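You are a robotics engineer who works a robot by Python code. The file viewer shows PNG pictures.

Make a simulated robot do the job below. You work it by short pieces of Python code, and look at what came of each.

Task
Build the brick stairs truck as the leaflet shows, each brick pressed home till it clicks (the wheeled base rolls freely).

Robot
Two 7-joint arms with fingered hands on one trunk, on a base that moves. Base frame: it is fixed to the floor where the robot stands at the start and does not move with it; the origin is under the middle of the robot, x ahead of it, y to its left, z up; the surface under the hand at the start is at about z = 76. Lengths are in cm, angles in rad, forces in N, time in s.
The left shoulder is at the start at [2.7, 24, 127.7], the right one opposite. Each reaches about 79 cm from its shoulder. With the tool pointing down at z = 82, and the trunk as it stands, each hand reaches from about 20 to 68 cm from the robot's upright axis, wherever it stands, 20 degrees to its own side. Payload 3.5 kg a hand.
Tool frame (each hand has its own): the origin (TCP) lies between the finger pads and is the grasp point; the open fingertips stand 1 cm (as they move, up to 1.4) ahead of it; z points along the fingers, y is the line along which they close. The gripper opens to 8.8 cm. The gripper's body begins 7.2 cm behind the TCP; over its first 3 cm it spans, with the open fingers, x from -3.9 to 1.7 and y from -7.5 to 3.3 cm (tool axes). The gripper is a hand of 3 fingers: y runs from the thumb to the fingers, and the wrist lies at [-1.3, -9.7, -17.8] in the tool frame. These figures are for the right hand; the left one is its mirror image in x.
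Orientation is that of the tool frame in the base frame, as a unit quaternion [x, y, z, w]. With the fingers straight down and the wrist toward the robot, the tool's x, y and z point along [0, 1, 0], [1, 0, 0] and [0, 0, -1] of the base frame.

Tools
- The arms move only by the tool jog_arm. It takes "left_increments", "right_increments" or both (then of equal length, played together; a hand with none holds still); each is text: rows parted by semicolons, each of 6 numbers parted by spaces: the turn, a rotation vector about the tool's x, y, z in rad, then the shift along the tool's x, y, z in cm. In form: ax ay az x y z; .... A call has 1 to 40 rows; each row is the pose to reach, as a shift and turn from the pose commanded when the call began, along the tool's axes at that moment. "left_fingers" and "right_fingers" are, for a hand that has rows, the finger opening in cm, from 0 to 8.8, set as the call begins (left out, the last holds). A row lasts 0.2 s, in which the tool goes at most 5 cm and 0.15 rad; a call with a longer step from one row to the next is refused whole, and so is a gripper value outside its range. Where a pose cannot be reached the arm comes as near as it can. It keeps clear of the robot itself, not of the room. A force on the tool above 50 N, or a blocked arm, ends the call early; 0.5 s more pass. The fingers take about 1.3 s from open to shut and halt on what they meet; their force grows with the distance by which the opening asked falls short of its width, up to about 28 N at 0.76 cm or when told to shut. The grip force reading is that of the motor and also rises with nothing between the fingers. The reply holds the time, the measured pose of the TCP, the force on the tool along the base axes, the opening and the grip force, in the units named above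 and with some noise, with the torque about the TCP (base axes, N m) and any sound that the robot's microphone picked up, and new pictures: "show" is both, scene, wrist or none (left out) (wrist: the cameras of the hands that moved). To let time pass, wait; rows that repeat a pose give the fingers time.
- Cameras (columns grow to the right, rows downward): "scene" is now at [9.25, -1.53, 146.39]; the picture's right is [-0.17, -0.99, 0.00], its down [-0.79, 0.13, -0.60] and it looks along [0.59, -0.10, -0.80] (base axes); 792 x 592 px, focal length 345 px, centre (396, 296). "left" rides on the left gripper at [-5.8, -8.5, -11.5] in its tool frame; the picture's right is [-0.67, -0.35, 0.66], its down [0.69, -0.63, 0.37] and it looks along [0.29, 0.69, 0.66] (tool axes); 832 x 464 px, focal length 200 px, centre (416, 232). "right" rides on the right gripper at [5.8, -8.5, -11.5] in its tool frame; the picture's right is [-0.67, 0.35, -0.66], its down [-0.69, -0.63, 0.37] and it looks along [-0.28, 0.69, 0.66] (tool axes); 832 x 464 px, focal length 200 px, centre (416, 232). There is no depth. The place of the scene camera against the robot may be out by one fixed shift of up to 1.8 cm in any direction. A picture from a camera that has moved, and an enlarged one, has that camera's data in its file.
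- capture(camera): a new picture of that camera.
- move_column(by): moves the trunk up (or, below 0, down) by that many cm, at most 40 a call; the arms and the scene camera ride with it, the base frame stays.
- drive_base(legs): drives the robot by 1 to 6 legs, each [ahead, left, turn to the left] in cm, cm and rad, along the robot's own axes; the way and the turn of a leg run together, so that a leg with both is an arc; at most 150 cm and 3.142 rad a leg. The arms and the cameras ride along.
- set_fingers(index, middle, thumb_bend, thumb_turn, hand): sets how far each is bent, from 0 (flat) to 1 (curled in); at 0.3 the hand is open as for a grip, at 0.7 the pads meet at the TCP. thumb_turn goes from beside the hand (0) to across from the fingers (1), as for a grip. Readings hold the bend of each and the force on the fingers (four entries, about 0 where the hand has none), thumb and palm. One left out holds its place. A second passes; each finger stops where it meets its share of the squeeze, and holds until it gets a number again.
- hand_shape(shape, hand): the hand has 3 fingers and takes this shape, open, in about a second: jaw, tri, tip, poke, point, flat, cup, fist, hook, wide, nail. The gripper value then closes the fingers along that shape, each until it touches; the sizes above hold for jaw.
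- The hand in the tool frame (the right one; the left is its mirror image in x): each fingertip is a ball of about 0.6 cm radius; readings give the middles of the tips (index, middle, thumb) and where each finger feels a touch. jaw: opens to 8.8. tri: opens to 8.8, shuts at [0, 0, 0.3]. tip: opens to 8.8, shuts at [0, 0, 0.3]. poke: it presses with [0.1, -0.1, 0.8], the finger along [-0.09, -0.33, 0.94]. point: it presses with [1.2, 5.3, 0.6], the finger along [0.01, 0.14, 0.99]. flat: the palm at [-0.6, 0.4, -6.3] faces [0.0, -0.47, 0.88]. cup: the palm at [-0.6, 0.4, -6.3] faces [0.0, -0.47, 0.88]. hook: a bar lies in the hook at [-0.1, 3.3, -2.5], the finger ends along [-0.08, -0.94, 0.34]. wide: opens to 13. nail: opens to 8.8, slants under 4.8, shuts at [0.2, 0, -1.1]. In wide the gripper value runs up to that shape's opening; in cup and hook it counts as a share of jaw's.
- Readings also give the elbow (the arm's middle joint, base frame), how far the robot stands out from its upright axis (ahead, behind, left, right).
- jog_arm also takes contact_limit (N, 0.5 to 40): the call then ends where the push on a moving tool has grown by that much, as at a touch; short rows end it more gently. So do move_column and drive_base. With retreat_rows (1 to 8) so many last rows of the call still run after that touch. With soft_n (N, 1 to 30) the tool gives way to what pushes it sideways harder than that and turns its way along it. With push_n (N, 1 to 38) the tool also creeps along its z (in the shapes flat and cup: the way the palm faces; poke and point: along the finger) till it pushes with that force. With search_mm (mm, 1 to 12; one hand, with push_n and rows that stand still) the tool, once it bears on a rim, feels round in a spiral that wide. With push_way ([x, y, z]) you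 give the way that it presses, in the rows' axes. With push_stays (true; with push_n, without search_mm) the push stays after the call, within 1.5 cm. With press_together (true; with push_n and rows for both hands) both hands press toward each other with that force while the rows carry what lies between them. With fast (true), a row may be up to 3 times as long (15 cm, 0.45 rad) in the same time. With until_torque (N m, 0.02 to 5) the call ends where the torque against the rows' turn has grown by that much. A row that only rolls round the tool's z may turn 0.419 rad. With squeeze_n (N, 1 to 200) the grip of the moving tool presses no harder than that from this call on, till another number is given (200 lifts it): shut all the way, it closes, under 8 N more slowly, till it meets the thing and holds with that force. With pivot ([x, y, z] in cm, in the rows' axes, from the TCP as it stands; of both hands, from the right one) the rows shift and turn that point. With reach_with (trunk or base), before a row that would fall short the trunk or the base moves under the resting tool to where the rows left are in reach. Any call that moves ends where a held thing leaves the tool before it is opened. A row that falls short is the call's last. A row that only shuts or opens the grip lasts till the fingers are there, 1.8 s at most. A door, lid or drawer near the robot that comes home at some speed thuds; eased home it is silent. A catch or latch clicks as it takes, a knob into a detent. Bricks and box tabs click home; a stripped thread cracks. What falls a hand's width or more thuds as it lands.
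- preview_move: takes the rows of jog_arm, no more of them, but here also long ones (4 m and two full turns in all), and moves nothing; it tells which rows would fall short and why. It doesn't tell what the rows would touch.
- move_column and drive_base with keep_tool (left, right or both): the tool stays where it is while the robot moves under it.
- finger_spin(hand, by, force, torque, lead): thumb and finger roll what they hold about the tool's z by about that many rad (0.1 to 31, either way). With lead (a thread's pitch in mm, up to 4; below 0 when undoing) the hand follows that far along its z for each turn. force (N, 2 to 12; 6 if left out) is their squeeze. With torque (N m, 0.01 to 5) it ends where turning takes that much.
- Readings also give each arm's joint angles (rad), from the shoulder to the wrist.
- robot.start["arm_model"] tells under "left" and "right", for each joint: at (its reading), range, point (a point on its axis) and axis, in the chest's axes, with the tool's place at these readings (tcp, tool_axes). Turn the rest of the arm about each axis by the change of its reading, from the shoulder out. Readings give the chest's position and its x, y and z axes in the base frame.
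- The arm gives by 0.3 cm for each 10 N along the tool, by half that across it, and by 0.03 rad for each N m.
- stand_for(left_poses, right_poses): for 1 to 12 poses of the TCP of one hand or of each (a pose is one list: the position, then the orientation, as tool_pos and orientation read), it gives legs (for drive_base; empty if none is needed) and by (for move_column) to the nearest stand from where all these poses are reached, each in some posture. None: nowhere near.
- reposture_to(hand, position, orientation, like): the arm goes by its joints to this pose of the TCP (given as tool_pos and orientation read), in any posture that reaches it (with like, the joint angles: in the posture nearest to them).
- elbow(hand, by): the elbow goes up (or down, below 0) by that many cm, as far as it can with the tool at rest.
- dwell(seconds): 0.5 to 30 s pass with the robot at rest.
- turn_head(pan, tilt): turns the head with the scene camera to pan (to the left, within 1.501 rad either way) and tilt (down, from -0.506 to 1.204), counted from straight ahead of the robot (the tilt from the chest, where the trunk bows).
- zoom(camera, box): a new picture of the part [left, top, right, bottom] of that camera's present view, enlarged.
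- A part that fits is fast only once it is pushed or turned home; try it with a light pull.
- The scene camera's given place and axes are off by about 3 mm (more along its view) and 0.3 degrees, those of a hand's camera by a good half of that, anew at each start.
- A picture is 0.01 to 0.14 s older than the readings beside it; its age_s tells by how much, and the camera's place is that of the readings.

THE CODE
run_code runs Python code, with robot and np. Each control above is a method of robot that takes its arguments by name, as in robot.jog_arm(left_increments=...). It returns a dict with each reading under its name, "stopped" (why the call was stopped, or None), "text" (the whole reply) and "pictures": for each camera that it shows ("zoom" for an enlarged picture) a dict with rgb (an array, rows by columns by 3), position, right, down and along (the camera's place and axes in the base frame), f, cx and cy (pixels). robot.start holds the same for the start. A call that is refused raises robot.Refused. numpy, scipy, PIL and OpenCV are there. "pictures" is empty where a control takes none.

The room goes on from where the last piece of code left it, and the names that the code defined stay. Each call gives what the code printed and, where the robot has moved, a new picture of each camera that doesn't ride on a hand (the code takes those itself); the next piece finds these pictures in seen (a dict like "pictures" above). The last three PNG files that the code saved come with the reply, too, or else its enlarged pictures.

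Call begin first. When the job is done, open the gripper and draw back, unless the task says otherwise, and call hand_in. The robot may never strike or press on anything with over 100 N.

Request:
begin()

```text
The code runs in /workdir/runs/start0.
time: 0.0
left_tool_pos: [38.69, 11.74, 106.69]
left_orientation: [0.707, 0.707, 0.0, 0.0]
left_ft_force: [-1.0, 0.0, -0.4]
left_moment: [-0.02, 0.03, -0.03]
left_width: 8.81
left_gripper_force: 0.1
left_shape: jaw
left_bend: [0.3, 0.3, 0.3, 0.97]
left_finger forces: [0.0, 0.0, 0.0, 0.0, 0.0, 0.1]
left_fingertips: [[-0.44, 4.85, 0.19], [0.91, 5.06, 0.31], [0.03, -5.06, 0.2]]
left_joint angles: [0.382, -0.112, -0.26, 2.328, 0.998, -2.826, 1.457]
left_elbow: [14.62, 19.08, 100.09]
right_tool_pos: [40.59, -24.65, 102.69]
right_orientation: [0.708, 0.707, -0.001, -0.001]
right_ft_force: [0.1, -0.2, 1.1]
right_moment: [-0.03, 0.01, 0.0]
right_width: 8.77
right_gripper_force: 0.0
right_shape: jaw
right_bend: [0.3, 0.3, 0.3, 0.97]
right_finger forces: [0.0, 0.1, 0.0, 0.0, 0.0, 0.0]
right_fingertips: [[0.54, 4.96, 0.2], [-0.9, 4.99, 0.31], [-0.04, -4.99, 0.14]]
right_joint angles: [0.255, 0.079, 0.105, 2.3, 0.983, -2.389, 0.929]
right_elbow: [11.75, -26.37, 99.14]
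trunk travel left (down, up): [-35.1, 10.4]
robot x, y, heading: [-0.01, -0.04, 0.0]
stands out: [47.0, 23.0, 30.4, 31.5]
chest position: [-1.89, -0.17, 127.66]
chest axes: [[0.9995, 0.0, -0.0315], [0.0, 1.0, 0.0004], [0.0315, -0.0004, 0.9995]]
head pan, tilt: [-0.169, 0.899]
at 0 s; pictures: scene
```

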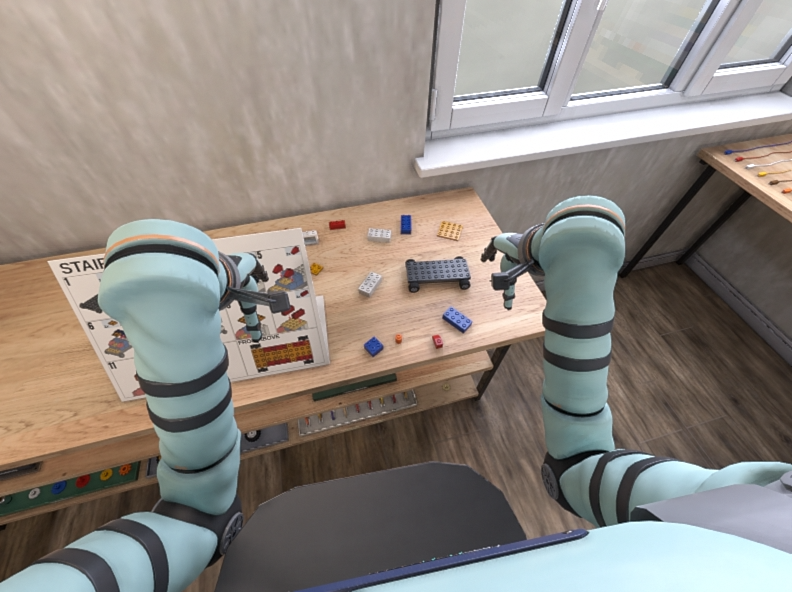

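```python
from PIL import Image
import numpy as np, time
def save(p,name):
    Image.fromarray(p['rgb'].astype(np.uint8)).save(name)
print(robot.start.keys())
print(robot.start['arm_model'])
r=robot.zoom(camera='scene',box=[290,190,510,370]); save(r['pictures']['zoom'],'z1.png')
print({k:v for k,v in r['pictures']['zoom'].items() if k!='rgb'}, r['pictures']['zoom']['rgb'].shape)
r=robot.capture(camera='left'); save(r['pictures']['left'],'l.png')
r=robot.capture(camera='right'); save(r['pictures']['right'],'r.png')
print(r['text'])
```

```text
dict_keys(['stopped', 'text', 'time', 'left_tool_pos', 'left_orientation', 'left_ft_force', 'left_moment', 'left_width', 'left_gripper_force', 'left_shape', 'left_bend', 'left_finger forces', 'left_fingertips', 'left_joint angles', 'left_elbow', 'right_tool_pos', 'right_orientation', 'right_ft_force', 'right_moment', 'right_width', 'right_gripper_force', 'right_shape', 'right_bend', 'right_finger forces', 'right_fingertips', 'right_joint angles', 'right_elbow', 'trunk travel left (down, up)', 'robot x, y, heading', 'stands out', 'chest position', 'chest axes', 'head pan, tilt', 'pictures', 'arm_model'])
{'left': {'at': [0.38258, -0.11188, -0.26058, 2.32844, 0.9985, -2.82639, 1.45787], 'range': [[-1.15192, 2.96706], [-0.40143, 2.56563], [-2.56563, 2.56563], [0.03491, 2.51327], [-2.86234, 2.86234], [-2.86234, 2.86234], [-3.00197, 3.00197]], 'point': [[3.81, 17.36, 0.11], [4.56, 24.05, 0.24], [7.66, 22.87, -8.16], [17.38, 19.05, -26.7], [23.34, 16.49, -19.63], [30.85, 13.16, -2.02], [34.31, 13.16, -6.3]], 'axis': [[0.0004, -0.9555, -0.2951], [0.9272, -0.1102, 0.3581], [-0.3435, 0.1317, 0.9299], [-0.3834, -0.9235, -0.0109], [-0.3868, 0.1713, -0.9061], [-0.9838, -0.0975, -0.1505], [-0.6275, 0.0003, 0.7786]], 'slides': [False, False, False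, False, False, False, False], 'tcp': [41.12, 11.89, -19.47], 'tool_axes': [[0.0001, 1.0, -0.0004], [0.9995, -0.0001, 0.0326], [0.0326, -0.0004, -0.9995]]}, 'right': {'at': [0.25429, 0.07889, 0.10455, 2.30052, 0.98227, -2.39023, 0.92817], 'range': [[-1.15192, 2.96706], [-0.40143, 2.56563], [-2.56563, 2.56563], [0.03491, 2.51327], [-2.86234, 2.86234], [-2.86234, 2.86234], [-3.00197, 3.00197]], 'point': [[3.81, -17.24, 0.12], [4.31, -23.96, 0.19], [6.54, -24.6, -8.54], [14.54, -26.15, -28.2], [22.03, -26.14, -22.2], [32.86, -25.66, -6.06], [36.3, -25.67, -10.35]], 'axis': [[-0.0004, -0.9552, 0.2959], [-0.9675, -0.0745, -0.2417], [0.2469, -0.0699, -0.9665], [-0.0462, -0.9971, 0.0603], [0.5568, 0.0244, 0.8303], [0.8537, -0.5189, 0.0452], [0.627, -0.0003, -0.7791]], 'slides': [False, False, False, False, False, False, False], 'tcp': [43.11, -24.4, -23.53], 'tool_axes': [[-0.0001, 1.0, -0.0005], [0.9995, 0.0001, 0.0319], [0.0319, -0.0005, -0.9995]]}}
{'position': array([  9.25,  -1.53, 146.39]), 'right': array([-0.1687, -0.9857,  0.0049]), 'down': array([-0.7907,  0.1323, -0.5977]), 'along': array([ 0.5885, -0.1047, -0.8017]), 'f': 1133.4, 'cx': 382.8, 'cy': 348.6, 'age_s': 0.081} (592, 792, 3)
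taken
at 0 s; pictures: z1.png, l.png, r.png
```

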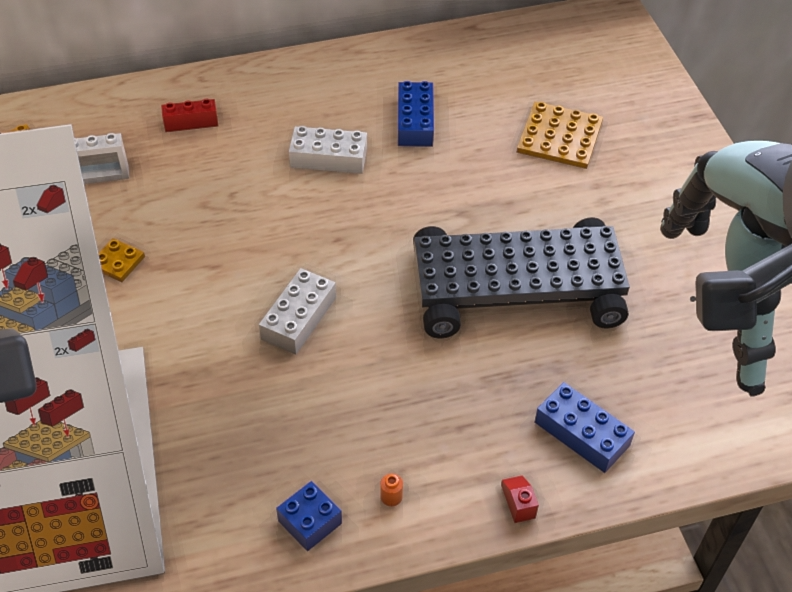

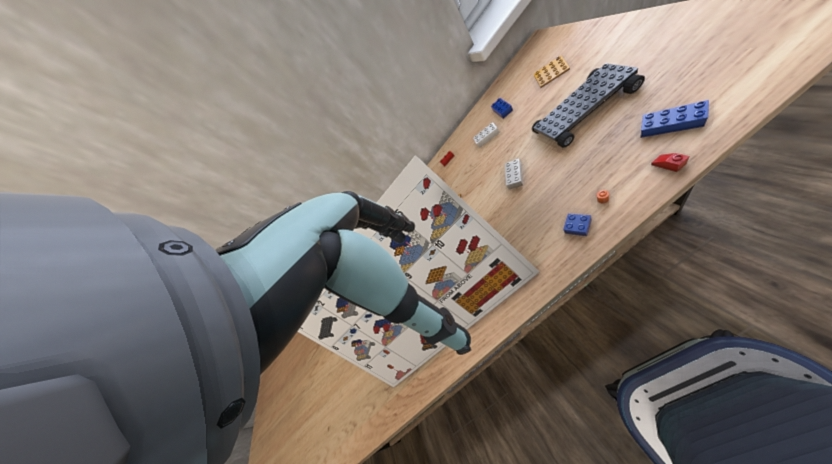

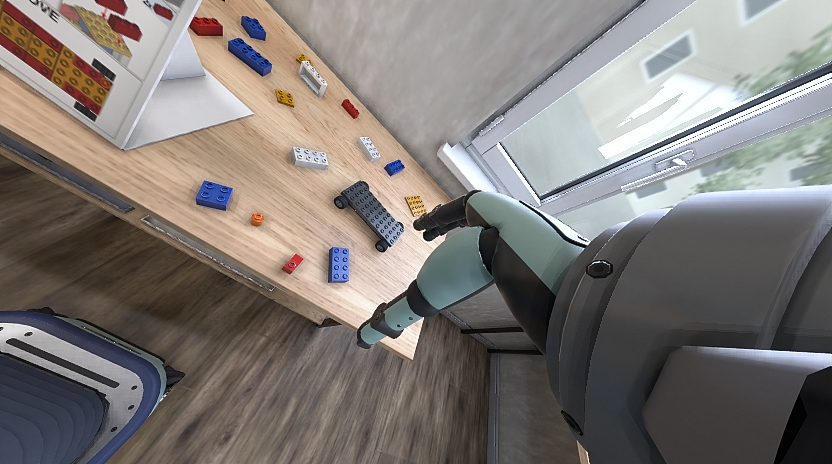

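```python
from scipy.spatial.transform import Rotation as Rot
import cv2
S={'last':robot.start}
def upd(r):
    if 'left_tool_pos' in r: S['last']=r
    return r
def pose(h):
    r=S['last']; return np.array(r[h+'_tool_pos'],float), Rot.from_quat(r[h+'_orientation'])
R0=Rot.from_matrix(np.array([[0,1,0],[1,0,0],[0,0,-1]]).T)
def rows_to(h,p,R=None,step=4.0,astep=0.12,n=None,frm=None):
    p0,Rc=pose(h) if frm is None else frm
    if R is None: R=Rc
    d=Rc.inv().apply(np.array(p,float)-p0); rv=(Rc.inv()*R).as_rotvec()
    if n is None: n=max(1,int(np.ceil(max(np.linalg.norm(d)/step,np.linalg.norm(rv)/astep))))
    return [np.r_[rv*(i+1)/n,d*(i+1)/n] for i in range(n)]
def fmt(rows): return '; '.join(' '.join('%.4f'%v for v in r) for r in rows)
def brief(r,h):
    return '%s t=%.1f pos=%s F=%s M=%s w=%.2f g=%.1f stop=%s'%(h,r['time'],r[h+'_tool_pos'],r[h+'_ft_force'],r[h+'_moment'],r[h+'_width'],r[h+'_gripper_force'],r['stopped'])
print(robot.preview_move(left_increments=fmt(rows_to('left',[36,42,112],n=1)))['text'])
r=upd(robot.jog_arm(left_increments=fmt(rows_to('left',[36,42,112]))))
print(r['text'])
r=upd(robot.turn_head(pan=0.25,tilt=0.9))
```

```text
left hand would fall short: row 1 (row 1: the arm would meet the robot's body; short by 28.5 cm and 0.0 rad; another posture of the arm reaches the last pose; with reach_with the robot looks for a place from which the rows are in reach)
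left fingertips at the last pose, as now bent (base frame): [[40.8, 41.6, 111.9], [40.9, 43.0, 111.8], [30.9, 42.1, 112.0]]
time: 1.5
left_tool_pos: [38.3, 14.18, 107.05]
left_orientation: [0.707, 0.707, -0.001, 0.0]
left_ft_force: [-0.6, 0.1, -0.6]
left_moment: [0.0, -0.02, 0.04]
left_width: 8.81
left_gripper_force: 0.0
left_shape: jaw
left_bend: [0.3, 0.3, 0.3, 0.97]
left_finger forces: [0.0, 0.0, 0.1, 0.0, 0.0, 0.0]
left_fingertips: [[-0.44, 4.85, 0.19], [0.91, 5.06, 0.31], [0.03, -5.06, 0.2]]
left_joint angles: [0.367, -0.14, -0.171, 2.374, 1.04, -2.876, 1.396]
left_elbow: [14.09, 18.6, 100.07]
left hand out of reach, approached as far as the arm can: row 1 (row 1: the arm would meet the robot's body; short by 1.3 cm and 0.0 rad)
right_tool_pos: [40.59, -24.67, 102.7]
right_orientation: [0.708, 0.707, -0.001, -0.001]
right_ft_force: [-0.6, 0.0, 0.4]
right_moment: [0.0, -0.03, 0.0]
right_width: 8.77
right_gripper_force: 0.2
right_shape: jaw
right_bend: [0.3, 0.3, 0.3, 0.97]
right_finger forces: [0.0, 0.1, 0.0, 0.0, 0.0, 0.0]
right_fingertips: [[0.54, 4.96, 0.2], [-0.9, 4.99, 0.31], [-0.04, -4.99, 0.14]]
right_joint angles: [0.255, 0.079, 0.106, 2.3, 0.984, -2.393, 0.929]
right_elbow: [11.55, -26.0, 99.15]
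left joints allow a turn about the tool's z of: [2.793, 0.0]
trunk travel left (down, up): [-35.1, 10.4]
robot x, y, heading: [-0.01, -0.04, 0.0]
stands out: [47.0, 23.0, 30.5, 31.5]
chest position: [-1.89, -0.17, 127.66]
chest axes: [[0.9995, 0.0, -0.0315], [0.0, 1.0, 0.0004], [0.0315, -0.0004, 0.9995]]
head pan, tilt: [-0.169, 0.899]
stops so far: 1
stopped in row 2 (left hand): the arm was blocked (arm near the robot's body); the commanded pose is now the measured one
at 3 s; pictures: scene
```

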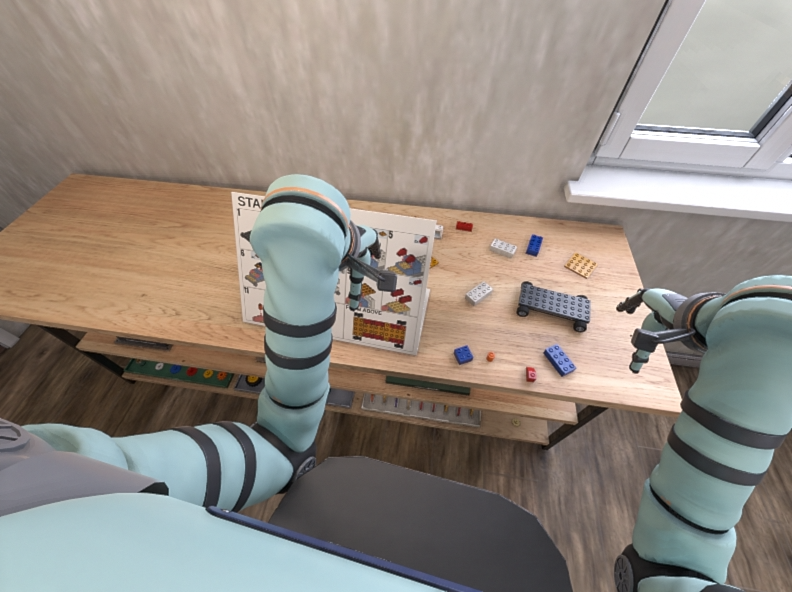

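```python
r=upd(robot.elbow(hand='left',by=6)); print(r['text'])
for p in ([44,42,110],[46,30,107],[40,45,107]):
    print(p,robot.preview_move(left_increments=fmt(rows_to('left',p,n=1)))['text'])
```

```text
time: 3.2
left_tool_pos: [38.3, 14.18, 107.05]
left_orientation: [0.707, 0.707, -0.001, 0.0]
left_ft_force: [-0.6, 0.7, 1.2]
left_moment: [-0.02, -0.03, 0.0]
left_width: 8.81
left_gripper_force: 0.1
left_shape: jaw
left_bend: [0.3, 0.3, 0.3, 0.97]
left_finger forces: [0.1, 0.0, 0.0, 0.1, 0.0, 0.1]
left_fingertips: [[-0.44, 4.85, 0.19], [0.91, 5.06, 0.31], [0.03, -5.06, 0.2]]
left_joint angles: [0.367, -0.14, -0.171, 2.374, 1.04, -2.876, 1.396]
left_elbow: [14.09, 18.6, 100.07]
left hand out of reach, approached as far as the arm can: row 1
right_tool_pos: [40.59, -24.66, 102.7]
right_orientation: [0.708, 0.707, -0.001, -0.001]
right_ft_force: [0.3, -0.4, -0.1]
right_moment: [0.01, 0.0, 0.04]
right_width: 8.77
right_gripper_force: 0.1
right_shape: jaw
right_bend: [0.3, 0.3, 0.3, 0.97]
right_finger forces: [0.0, 0.0, 0.1, 0.0, 0.0, 0.0]
right_fingertips: [[0.54, 4.96, 0.2], [-0.9, 4.99, 0.31], [-0.04, -4.99, 0.14]]
right_joint angles: [0.255, 0.079, 0.106, 2.3, 0.984, -2.393, 0.929]
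right_elbow: [11.55, -26.0, 99.15]
trunk travel left (down, up): [-35.1, 10.4]
robot x, y, heading: [-0.01, -0.04, 0.0]
stands out: [47.0, 23.0, 30.5, 31.5]
chest position: [-1.89, -0.16, 127.66]
chest axes: [[0.9995, 0.0, -0.0315], [0.0, 1.0, 0.0004], [0.0315, -0.0004, 0.9995]]
head pan, tilt: [0.25, 0.899]
stops so far: 1
[44, 42, 110] left hand would fall short: row 1 (row 1: the arm would meet the robot's body; short by 28.6 cm and 0.0 rad; another posture of the arm reaches the last pose; with reach_with the robot looks for a place from which the rows are in reach)
left fingertips at the last pose, as now bent (base frame): [[49.0, 41.5, 109.8], [49.1, 42.9, 109.7], [39.1, 42.0, 109.9]]
[46, 30, 107] every row is in reach
left fingertips at the last pose, as now bent (base frame): [[51.0, 29.5, 106.8], [51.1, 30.9, 106.7], [41.1, 30.0, 106.9]]
[40, 45, 107] left hand would fall short: row 1 (row 1: the arm would meet the robot's body; short by 24.3 cm and 0.0 rad; another posture of the arm reaches the last pose; with reach_with the robot looks for a place from which the rows are in reach)
left fingertips at the last pose, as now bent (base frame): [[45.0, 44.5, 106.8], [45.1, 45.9, 106.7], [35.1, 45.0, 106.9]]
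at 3 s; pictures: scene
```

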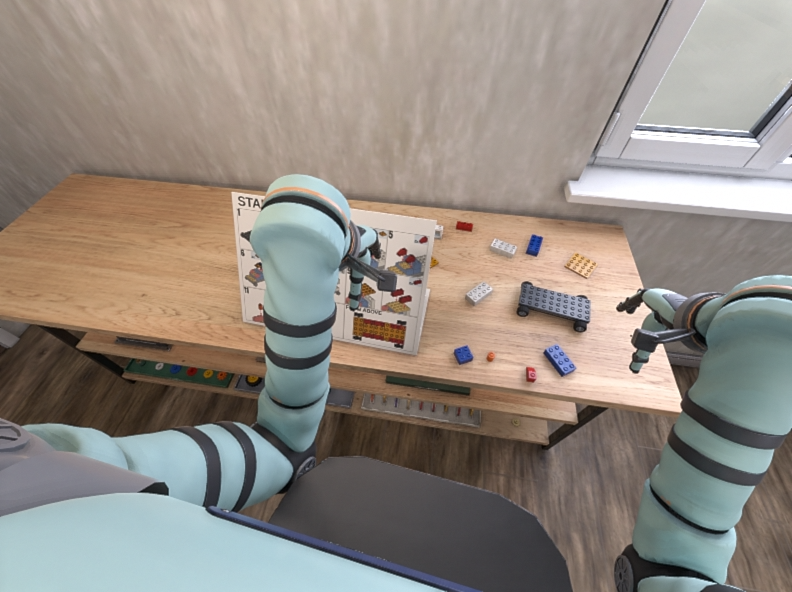

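```python
from scipy.optimize import least_squares
AM=robot.start['arm_model']
def chest(r=None):
    r=r or S['last']
    return np.array(r['chest position'],float), np.array(r['chest axes'],float).T
def fk(h,q,ch=None,pts=False):
    m=AM[h]; Rm=np.eye(3); t=np.zeros(3); P=[]
    for i in range(7):
        a=np.array(m['axis'][i],float); a/=np.linalg.norm(a); p=np.array(m['point'][i],float)
        P.append(Rm@p+t)
        Ri=Rot.from_rotvec(a*(q[i]-m['at'][i])).as_matrix()
        t=Rm@(p-Ri@p)+t; Rm=Rm@Ri
    c,C=ch or chest()
    pos=C@(Rm@np.array(m['tcp'])+t)+c
    Rt=Rot.from_matrix(C@Rm@np.array(m['tool_axes']).T)
    if pts: return pos,Rt,[C@p+c for p in P]
    return pos,Rt
for h in ('left','right'):
    p,R,P=fk(h,S['last'][h+'_joint angles'],pts=True); print(p,R.as_quat(),np.round(P,1))
def ik(h,p,R,q0,ch=None,w=0.02):
    rg=np.array(AM[h]['range']); q0=np.clip(q0,rg[:,0]+0.03,rg[:,1]-0.03)
    def f(q):
        a,b=fk(h,q,ch); return np.r_[(a-p),30*(b*R.inv()).as_rotvec(),w*(q-q0)]
    s=least_squares(f,q0,bounds=(rg[:,0]+0.02,rg[:,1]-0.02),max_nfev=60)
    return s.x,np.linalg.norm(s.fun[:6])
rng=np.random.default_rng(0)
rg=np.array(AM['left']['range'])
for k in range(14):
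    q,e=ik('left',np.array([42,45,108.]),R0,rng.uniform(rg[:,0],rg[:,1]))
    if e<0.1: print(np.round(q,2),np.round(fk('left',q,pts=True)[2][3],1))
```

```text
[ 38.22583322  14.07015022 107.30541031] [7.07005359e-01 7.07207637e-01 4.28238400e-04 7.72908489e-04] [[  1.9  17.2 127.7]
 [  2.6  23.9 127.8]
 [  5.3  22.5 119.2]
 [ 14.2  18.4 100.3]
 [ 20.5  16.8 107.4]
 [ 28.5  15.3 125.1]
 [ 31.8  15.3 120.7]]
[ 40.45255112 -24.60136338 102.77396727] [ 7.07270210e-01  7.06943107e-01 -5.41345344e-04 -3.07740111e-05] [[  1.9 -17.4 127.7]
 [  2.4 -24.1 127.7]
 [  4.4 -24.8 118.9]
 [ 11.8 -26.3  99. ]
 [ 19.4 -26.3 104.8]
 [ 30.8 -25.9 120.6]
 [ 34.1 -25.9 116.2]]
[ 2.17  0.5   2.55  1.97 -0.89 -1.09 -1.85] [ 29.5  26.1 146. ]
[ 1.95  0.23  2.29  1.99 -0.6  -1.52 -1.52] [ 32.9  20.4 138.2]
[ 0.06  1.17  0.21  1.95 -2.52  1.56  2.98] [  5.7  51.9 116.6]
[ 0.15  0.93  0.34  1.96 -2.8   1.86  2.71] [  7.9  48.4 110.8]
[-1.03  2.02  0.7   1.88 -1.85  0.58 -2.69] [  7.   51.5 138.4]
[ 0.09  1.76 -0.26  1.96 -2.02  0.85 -2.81] [  5.4  53.6 132.8]
[ 1.67  1.87 -2.    2.   -1.99  0.64 -2.68] [  6.8  52.3 137.6]
[ 1.1   1.88 -1.39  2.   -1.97  0.67 -2.7 ] [  6.5  52.6 136.8]
[ 0.18  0.84  0.39  1.96  1.52 -1.97  0.74] [  9.   46.7 109. ]
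[ 0.78  1.87 -1.06  1.99  1.54 -0.69  0.78] [  6.4  52.8 136.2]
[2.17 0.5  2.55 1.97 1.66 1.09 0.7 ] [ 29.5  26.1 146. ]
[ 0.06  1.17  0.21  1.95 -2.52  1.56  2.98] [  5.7  51.9 116.6]
[0.35 0.52 0.58 1.97 2.84 2.38 2.06] [ 14.2  39.5 104.5]
at 3 s; pictures: none, as the robot has not moved
```

```python
r=upd(robot.reposture_to(hand='left',position=[42,45,108],orientation=list(R0.as_quat()),like=[0.18,0.84,0.39,1.96,1.52,-1.97,0.74]))
print(r['text'])
r=robot.zoom(camera='scene',box=[222,180,452,360]); save(r['pictures']['zoom'],'z1.png')
```

```text
time: 5.8
left_tool_pos: [42.06, 44.97, 107.88]
left_orientation: [0.707, 0.707, -0.002, -0.001]
left_ft_force: [-0.4, -0.5, 0.0]
left_moment: [0.01, 0.0, 0.0]
left_width: 8.81
left_gripper_force: 0.1
left_shape: jaw
left_bend: [0.3, 0.3, 0.3, 0.97]
left_finger forces: [0.1, 0.0, 0.0, 0.0, 0.0, 0.0]
left_fingertips: [[-0.44, 4.85, 0.19], [0.91, 5.06, 0.31], [0.03, -5.06, 0.2]]
left_joint angles: [0.159, 0.904, 0.353, 1.969, 1.534, -1.908, 0.763]
left_elbow: [8.29, 48.33, 110.24]
right_tool_pos: [40.64, -24.2, 102.53]
right_orientation: [0.708, 0.707, -0.001, -0.001]
right_ft_force: [-0.4, 0.4, 0.3]
right_moment: [0.02, -0.03, -0.02]
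right_width: 8.78
right_gripper_force: 0.1
right_shape: jaw
right_bend: [0.3, 0.3, 0.3, 0.97]
right_finger forces: [0.0, 0.0, 0.1, 0.1, 0.1, 0.1]
right_fingertips: [[0.54, 4.96, 0.2], [-0.9, 4.99, 0.31], [-0.04, -4.99, 0.14]]
right_joint angles: [0.255, 0.079, 0.105, 2.299, 0.983, -2.389, 0.929]
right_elbow: [11.54, -26.4, 99.16]
trunk travel left (down, up): [-35.1, 10.4]
robot x, y, heading: [-0.01, -0.04, 0.0]
stands out: [48.4, 23.0, 55.1, 31.4]
chest position: [-1.88, 0.14, 127.68]
chest axes: [[0.9995, 0.0, -0.0313], [0.0, 1.0, -0.001], [0.0313, 0.001, 0.9995]]
head pan, tilt: [0.25, 0.899]
stops so far: 1
at 6 s; pictures: scene, z1.png
```

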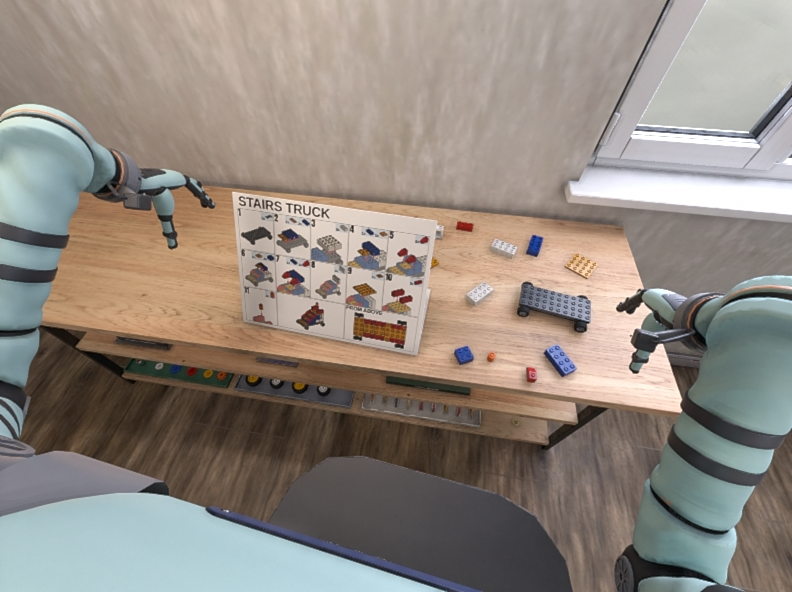

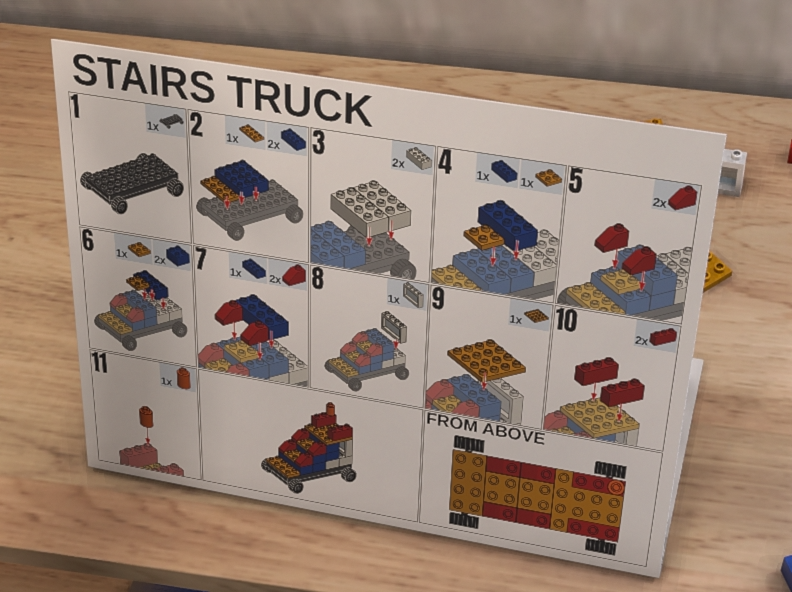

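```python
def zoom(cam,box,name=None):
    r=robot.zoom(camera=cam,box=[float(b) for b in box]); p=r['pictures']['zoom']
    if name: save(p,name)
    return p
zoom('scene',[270,205,350,265],'z1.png')
zoom('scene',[345,218,430,282],'z2.png')
zoom('scene',[236,245,316,305],'z3.png')
```

```text
at 6 s; pictures: z1.png, z2.png, z3.png
```

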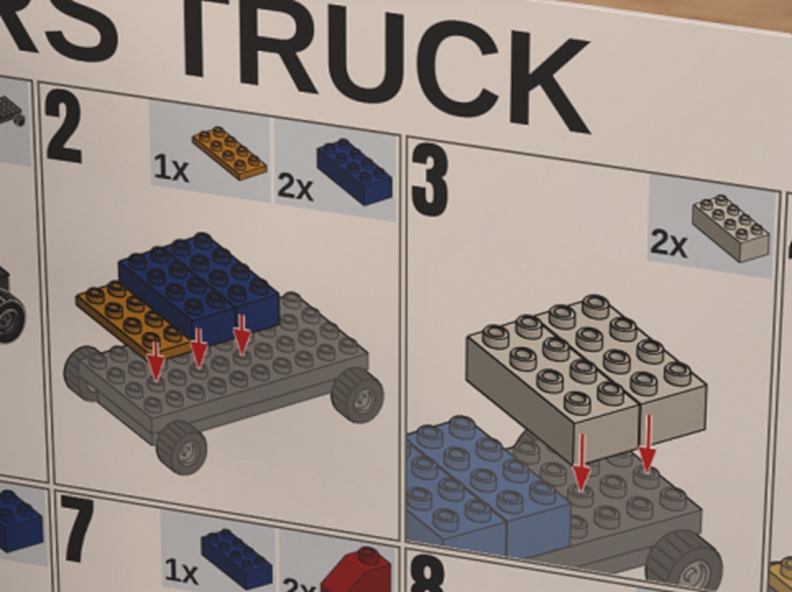

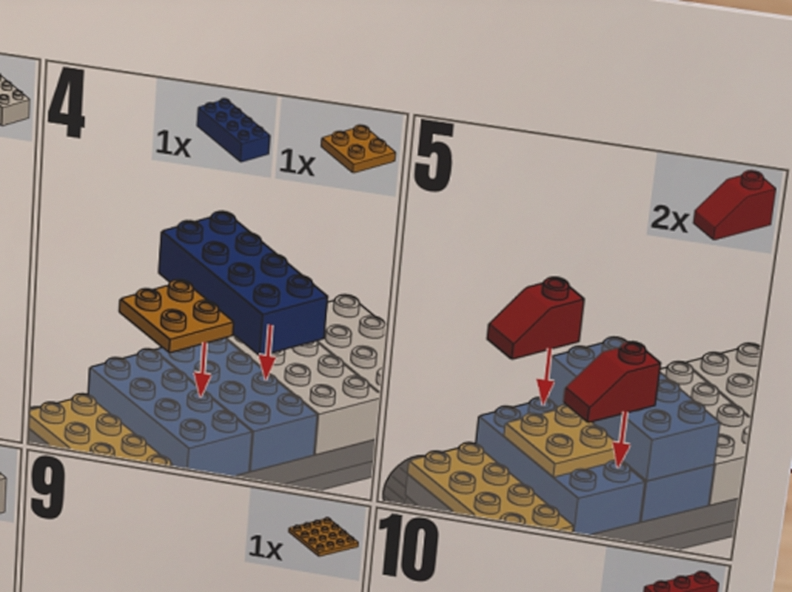

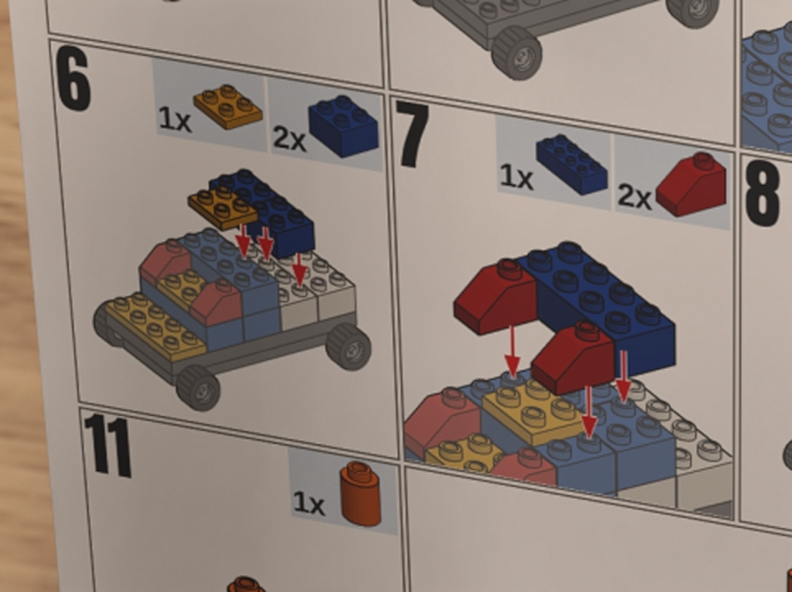

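```python
zoom('scene',[308,258,388,318],'z1.png')
zoom('scene',[345,268,430,356],'z2.png')
zoom('scene',[244,283,336,343],'z3.png')
```

```text
at 6 s; pictures: z1.png, z2.png, z3.png
```

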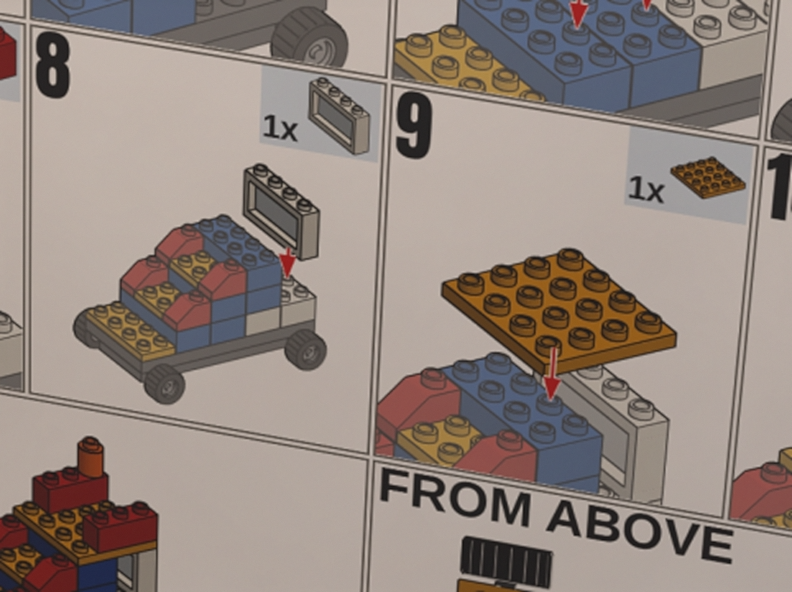

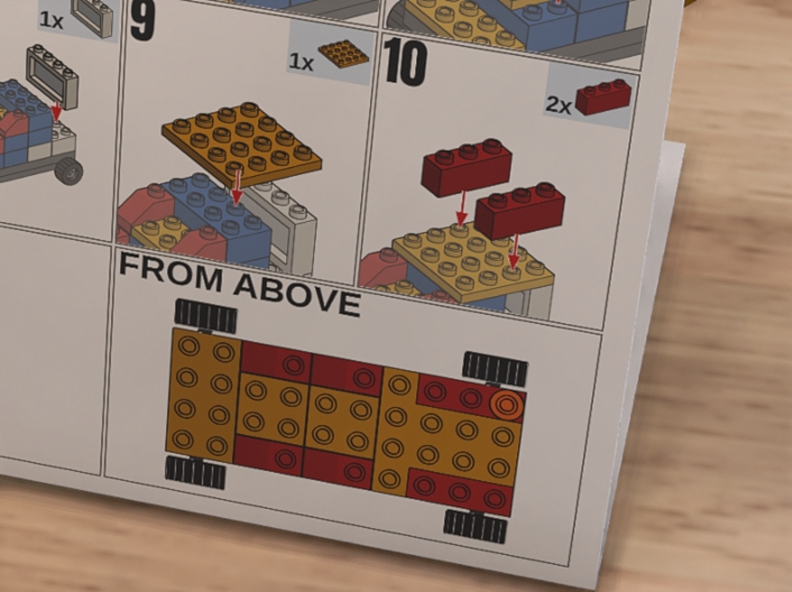

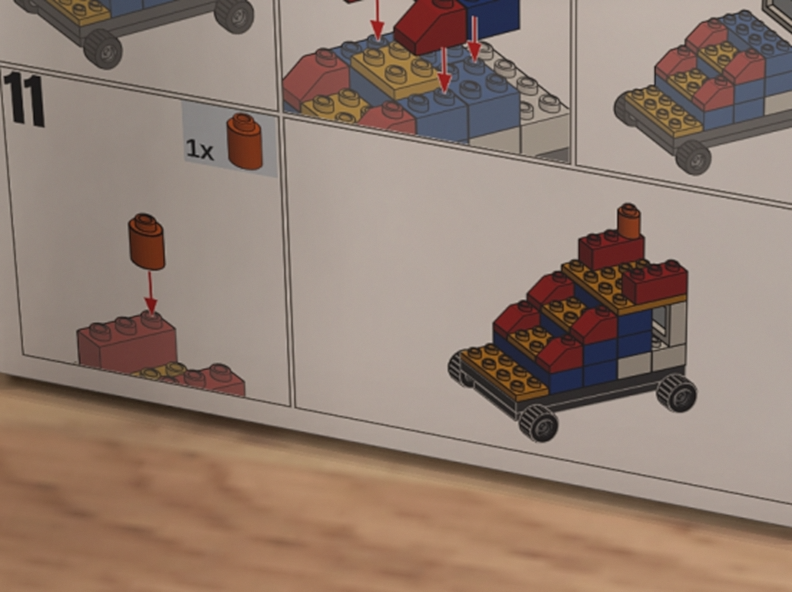

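```python
def ray(p,u,v):
    d=p['along']+p['right']*(u-p['cx'])/p['f']+p['down']*(v-p['cy'])/p['f']; return np.array(p['position'],float),d/np.linalg.norm(d)
def onz(p,u,v,z):
    o,d=ray(p,u,v); return o+d*(z-o[2])/d[2]
def proj(p,X):
    X=np.atleast_2d(X)-p['position']; z=X@p['along']
    return np.c_[p['cx']+p['f']*(X@p['right'])/z,p['cy']+p['f']*(X@p['down'])/z]
sc=seen['scene'] if 'scene' in seen else robot.capture(camera='scene')['pictures']['scene']
for n,(u,v) in dict(leafL=(243,322),leafR=(417,355),tabFR=(680,414),tabBR=(622,226),tabFL=(0,320),base=(555,300),red=(465,227),blue22=(463,355)).items():
    print(n,np.round(onz(sc,u,v,76),1))
zoom('right',[170,0,430,150],'z1.png')
```

```text
leafL [43.3 49.8 76. ]
leafR [44.9  7.  76. ]
tabFR [ 45.  -47.3  76. ]
tabBR [101.5 -43.3  76. ]
tabFL [ 29.4 108.   76. ]
base [ 68.4 -23.4  76. ]
red [89.9  2.1 76. ]
blue22 [47.5 -3.  76. ]
at 6 s; pictures: z1.png
```

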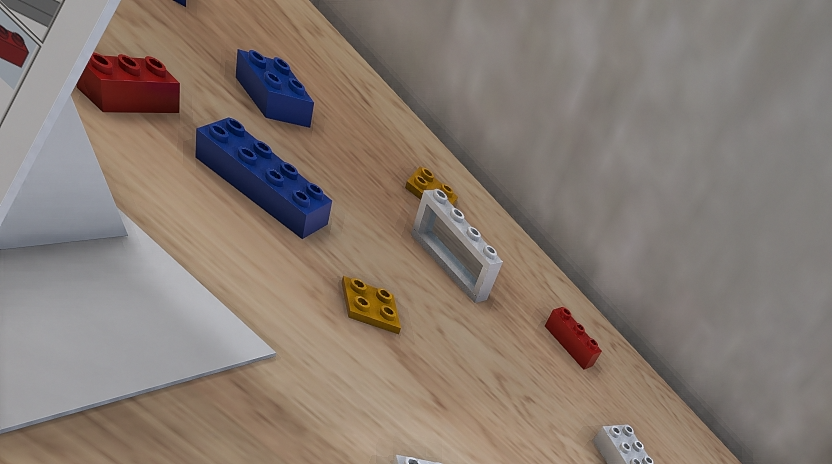

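```python
r=upd(robot.move_column(by=10)); print(r['text'])
def cap(c,name=None):
    p=robot.capture(camera=c)['pictures'][c]
    if name: save(p,name)
    return p
L1=cap('left','l.png'); R1=cap('right','r.png'); S1=cap('scene')
```

```text
time: 7.6
left_tool_pos: [41.94, 44.89, 117.93]
left_orientation: [0.706, 0.708, 0.001, 0.0]
left_ft_force: [0.3, 0.3, 0.0]
left_moment: [0.01, 0.05, 0.01]
left_width: 8.81
left_gripper_force: 0.0
left_shape: jaw
left_bend: [0.3, 0.3, 0.3, 0.97]
left_finger forces: [0.0, 0.0, 0.1, 0.1, 0.0, 0.1]
left_fingertips: [[-0.44, 4.85, 0.19], [0.91, 5.06, 0.31], [0.03, -5.06, 0.2]]
left_joint angles: [0.045, 1.445, -0.014, 1.932, 1.541, -1.227, 0.777]
left_elbow: [4.73, 53.87, 134.14]
right_tool_pos: [40.59, -24.39, 112.46]
right_orientation: [0.708, 0.707, -0.001, -0.001]
right_ft_force: [0.4, 0.0, -0.4]
right_moment: [0.04, 0.02, -0.03]
right_width: 8.78
right_gripper_force: 0.0
right_shape: jaw
right_bend: [0.3, 0.3, 0.3, 0.97]
right_finger forces: [0.0, 0.0, 0.0, 0.1, 0.1, 0.0]
right_fingertips: [[0.54, 4.96, 0.2], [-0.9, 4.99, 0.31], [-0.04, -4.99, 0.14]]
right_joint angles: [0.234, 0.215, 0.024, 2.258, 1.028, -2.316, 1.023]
right_elbow: [11.03, -29.91, 110.05]
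trunk travel left (down, up): [-45.1, 0.4]
robot x, y, heading: [-0.01, -0.04, 0.0]
stands out: [48.4, 23.0, 60.5, 35.6]
chest position: [-2.8, 0.09, 137.67]
chest axes: [[1.0, 0.0, -0.0011], [0.0, 1.0, -0.0009], [0.0011, 0.0009, 1.0]]
head pan, tilt: [0.25, 0.899]
stops so far: 1
at 8 s; pictures: scene, l.png, r.png
```

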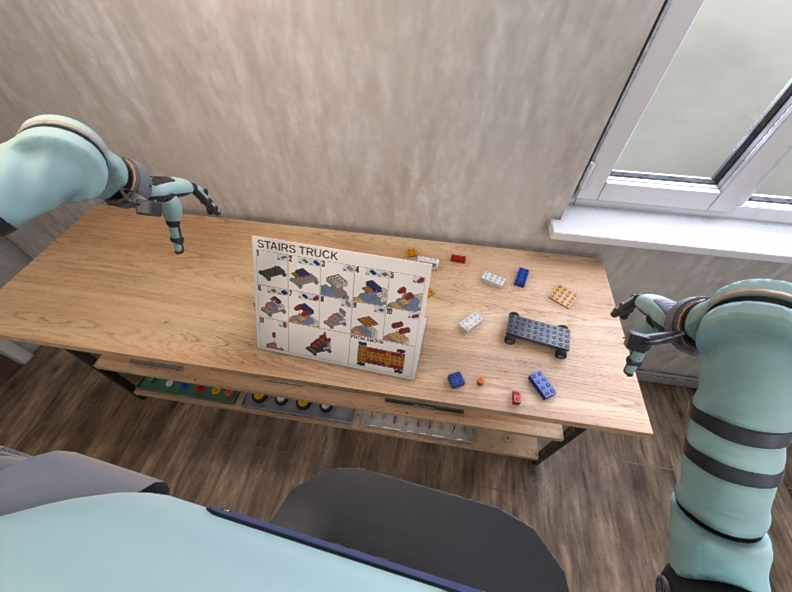

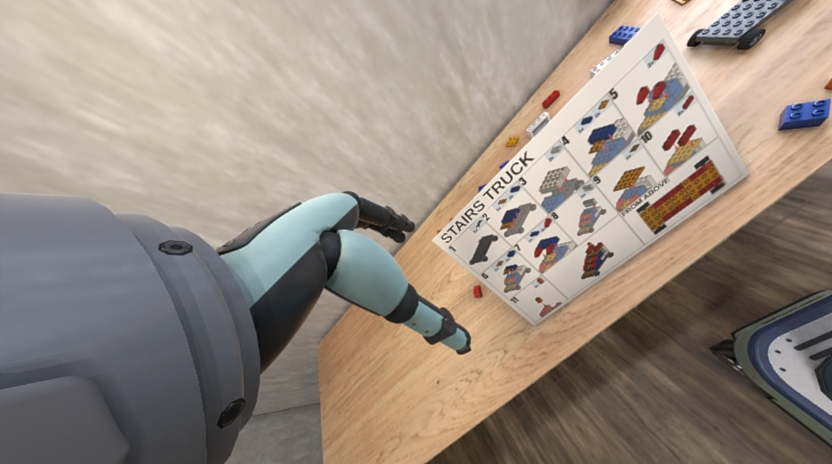

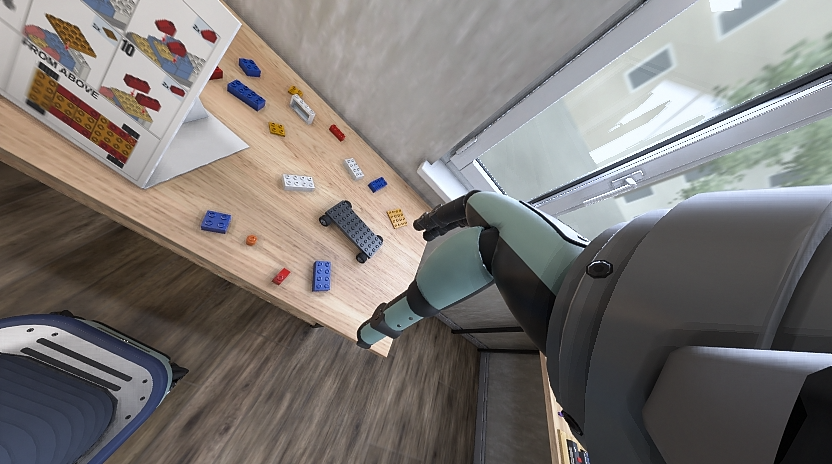

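```python
def tri(obs):
    A=np.zeros((3,3)); b=np.zeros(3)
    for p,u,v in obs:
        o,d=ray(p,u,v); M=np.eye(3)-np.outer(d,d); A+=M; b+=M@o
    X=np.linalg.solve(A,b)
    return X,[round(float(np.linalg.norm(np.cross(X-ray(p,u,v)[0],ray(p,u,v)[1]))),2) for p,u,v in obs]
print('TL',tri([(L1,431,240),(S1,252.5,236)]))
print('TR',tri([(L1,660,14),(S1,431,264),(R1,242,22)]))
print('BR',tri([(L1,748,176),(S1,414,379),(R1,143,188)]))
print('BL',tri([(L1,537,325),(S1,258,349)]))
print('tabFR',tri([(S1,653,434),(R1,388,356)]))
print('foot',onz(R1,249,147,76))
print('blue22',tri([(L1,805,112),(S1,456,379),(R1,215,220)]))
print('robot base front',onz(S1,370,470,30),onz(R1,187,372,5),onz(L1,712,350,5))
```

```text
TL (array([ 56.61533848,  48.32976686, 103.93067913]), [0.28, 0.28])
TR (array([ 58.10795732,   7.16000164, 103.10098231]), [0.64, 0.9, 0.38])
BR (array([43.41967438,  6.68066202, 77.32455111]), [0.52, 0.94, 0.54])
BL (array([41.36671825, 47.03376489, 79.86253335]), [0.04, 0.04])
tabFR (array([ 43.12578689, -45.55496932,  80.80744708]), [0.14, 0.14])
foot [62.30769744  7.29671864 76.        ]
blue22 (array([45.51671408, -3.1917179 , 78.78882275]), [0.23, 0.69, 0.51])
robot base front [30.7236108  17.09865976 30.        ] [ 21.12196164 -18.43894777   5.        ] [20.75834317 18.68674378  5.        ]
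at 8 s; pictures: none, as the robot has not moved
```

```python
print(tri([(sc,360,457),(S1,355,468)]))
for uv in [(653,434),(400,385),(0,342),(603,257),(93,206)]: print(np.round(onz(S1,*uv,77),1))
print(np.round(onz(R1,388,356,76),1),np.round(onz(R1,0,146,76),1))
r=upd(robot.turn_head(pan=0.0,tilt=1.2))
```

```text
(array([-41.06148735, -40.85241407, 431.65755855]), [0.14, 0.14])
[ 44.9 -47.8  77. ]
[42.2 10.  77. ]
[ 27.6 116.5  77. ]
[101.2 -43.3  77. ]
[ 82.5 137.8  77. ]
[ 44.4 -48.8  76. ] [37.9 17.5 76. ]
at 9 s; pictures: scene
```

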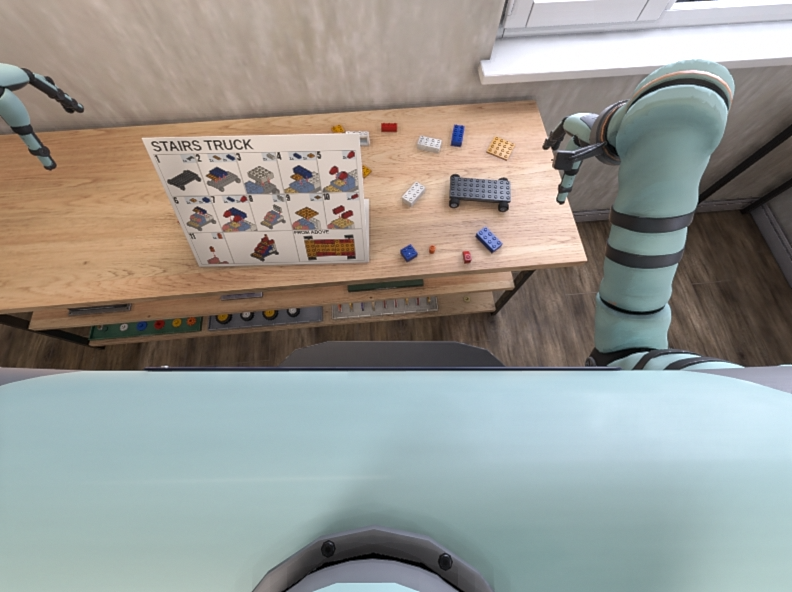

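```python
CAMT={'left':dict(p=np.array([-5.8,-8.5,-11.5]),right=np.array([-0.67,-0.35,0.66]),down=np.array([0.69,-0.63,0.37]),along=np.array([0.29,0.69,0.66])),
      'right':dict(p=np.array([5.8,-8.5,-11.5]),right=np.array([-0.67,0.35,-0.66]),down=np.array([-0.69,-0.63,0.37]),along=np.array([-0.28,0.69,0.66]))}
def camat(h,p,R):
    c=CAMT[h]; return dict(position=p+R.apply(c['p']),right=R.apply(c['right']),down=R.apply(c['down']),along=R.apply(c['along']),f=200,cx=416,cy=232)
def Rz(a): return Rot.from_rotvec([0,0,a])
for a in (-0.6,-1.0,-1.4):
    print(a,np.round(proj(camat('left',np.array([42,45,118.]),Rz(a)*R0),[[25,0,60],[10,0,100],[25,0,10],[42,0,76]])))
    print(robot.preview_move(left_increments=fmt(rows_to('left',[42,45,118],Rz(a)*R0,n=1)))['text'])
```

```text
-0.6 [[ 694.  169.]
 [1384. -309.]
 [ 662.  241.]
 [ 595.  139.]]
every row is in reach
left fingertips at the last pose, as now bent (base frame): [[45.8, 41.8, 117.8], [46.7, 42.9, 117.7], [38.0, 47.8, 117.9]]
-1.0 [[593. 166.]
 [718. -62.]
 [601. 228.]
 [518. 160.]]
every row is in reach
left fingertips at the last pose, as now bent (base frame): [[44.3, 40.6, 117.8], [45.5, 41.2, 117.7], [39.4, 49.2, 117.9]]
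-1.4 [[525. 182.]
 [535.  34.]
 [553. 232.]
 [467. 191.]]
every row is in reach
left fingertips at the last pose, as now bent (base frame): [[42.4, 40.1, 117.8], [43.8, 40.2, 117.7], [41.3, 49.9, 117.9]]
at 9 s; pictures: scene
```

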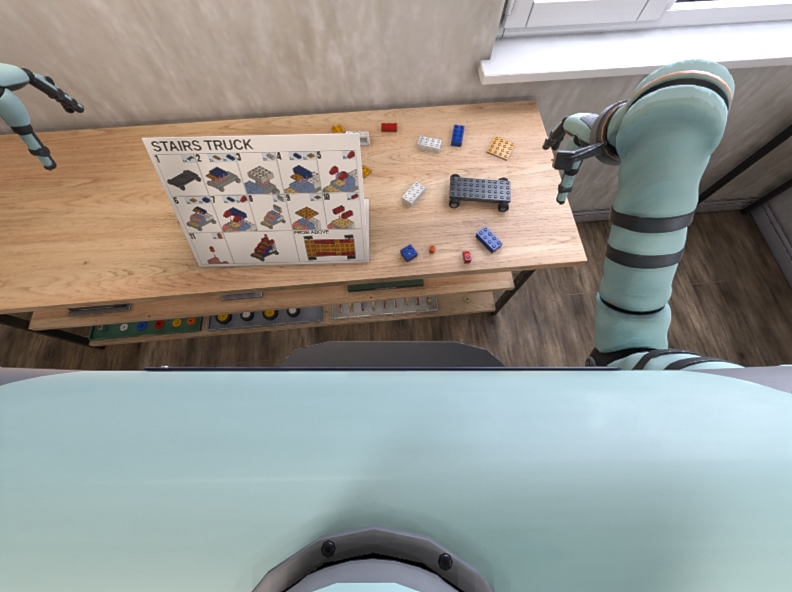

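```python
r=upd(robot.jog_arm(left_increments=fmt(rows_to('left',[42,45,118],Rz(-1.2)*R0)))); print(brief(r,'left'),r['left_joint angles'],r['left_elbow'])
L2=cap('left','l.png')
```

```text
left t=11.4 pos=[42.21, 44.99, 118.13] F=[0.3, 0.4, 0.4] M=[0.05, 0.0, -0.04] w=8.81 g=0.0 stop=None [0.421, 1.264, -0.148, 1.401, 2.447, -1.848, -0.564] [11.52, 51.52, 130.97]
at 11 s; pictures: scene, l.png
```

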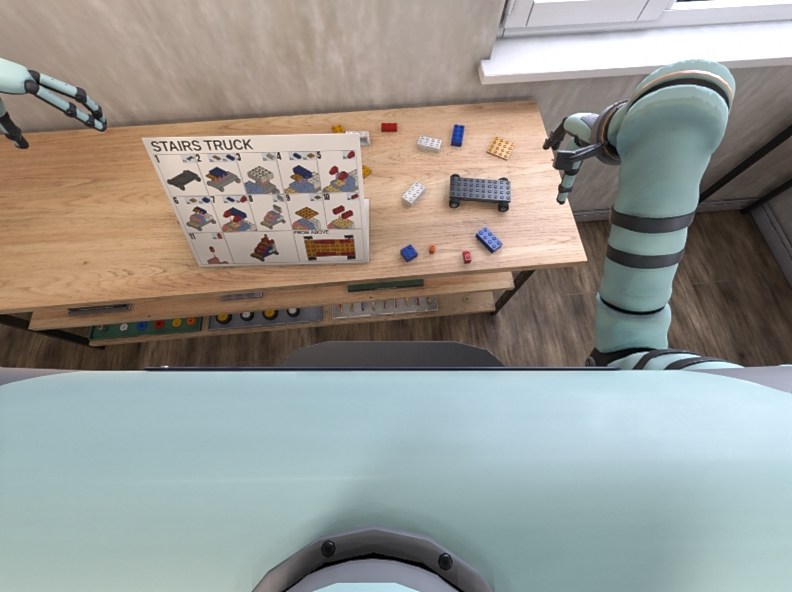

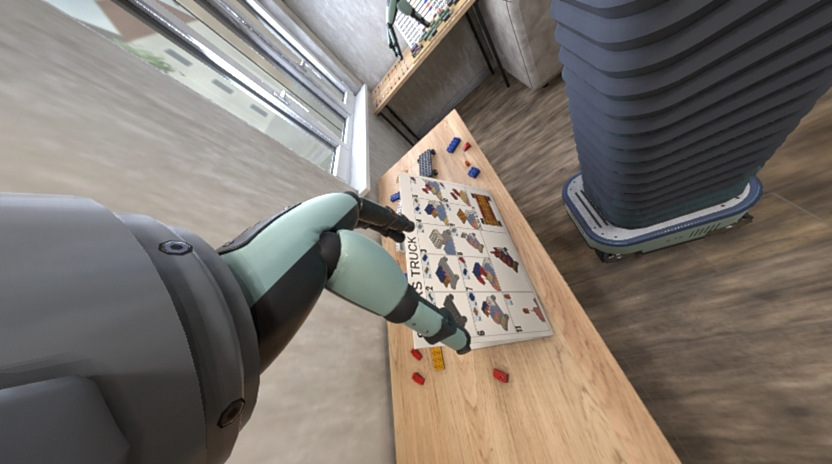

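```python
r=upd(robot.drive_base(legs=[[10,0,0.1]])); print(r['text'])
def yawR(a): return Rz(a)*R0
for p,a in (([68,52,116],-1.2),([68,58,114],-1.4)):
    print(robot.preview_move(left_increments=fmt(rows_to('left',p,yawR(a),n=1)))['text'])
r=upd(robot.turn_head(pan=0.0,tilt=0.95))
```

```text
time: 13.1
left_tool_pos: [47.73, 49.48, 117.86]
left_orientation: [0.973, 0.231, -0.003, 0.0]
left_ft_force: [0.5, 0.6, -0.1]
left_moment: [0.02, -0.03, 0.03]
left_width: 8.81
left_gripper_force: 0.1
left_shape: jaw
left_bend: [0.3, 0.3, 0.3, 0.97]
left_finger forces: [0.0, 0.0, 0.0, 0.0, 0.0, 0.1]
left_fingertips: [[-0.44, 4.85, 0.19], [0.91, 5.06, 0.31], [0.03, -5.06, 0.2]]
left_joint angles: [0.419, 1.265, -0.147, 1.401, 2.447, -1.848, -0.562]
left_elbow: [16.04, 53.07, 131.21]
right_tool_pos: [53.27, -19.61, 112.35]
right_orientation: [0.671, 0.742, -0.003, -0.001]
right_ft_force: [-0.6, 0.2, -0.2]
right_moment: [-0.04, 0.01, 0.01]
right_width: 8.78
right_gripper_force: 0.0
right_shape: jaw
right_bend: [0.3, 0.3, 0.3, 0.97]
right_finger forces: [0.0, 0.1, 0.1, 0.0, 0.1, 0.0]
right_fingertips: [[0.54, 4.96, 0.2], [-0.9, 4.99, 0.31], [-0.04, -4.99, 0.14]]
right_joint angles: [0.236, 0.211, 0.028, 2.264, 1.035, -2.328, 1.028]
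right_elbow: [24.29, -28.1, 109.85]
trunk travel left (down, up): [-45.1, 0.3]
robot x, y, heading: [10.04, 0.84, 0.101]
stands out: [47.4, 25.2, 60.4, 35.4]
chest position: [7.8, 0.5, 137.71]
chest axes: [[0.9949, 0.1009, -0.006], [-0.1009, 0.9949, -0.0013], [0.0058, 0.0019, 1.0]]
head pan, tilt: [0.002, 1.201]
stops so far: 1
left hand would fall short: row 1 (row 1: the arm is stretched; short by 8.1 cm and 0.035 rad; no clear posture reaches the last pose from here; it does with the base 20.0 cm ahead and 0.0 to the left; with reach_with the robot looks for a place from which the rows are in reach)
left fingertips at the last pose, as now bent (base frame): [[69.0, 47.3, 116.1], [70.3, 47.7, 116.0], [65.8, 56.7, 116.2]]
left hand would fall short: row 1 (row 1: the arm is stretched; short by 12.0 cm and 0.157 rad; no clear posture reaches the last pose from here; it does with the base 14.1 cm ahead and 14.1 to the left; with reach_with the robot looks for a place from which the rows are in reach)
left fingertips at the last pose, as now bent (base frame): [[68.0, 53.1, 114.1], [69.4, 53.2, 114.0], [66.8, 62.9, 114.2]]
at 14 s; pictures: scene
```

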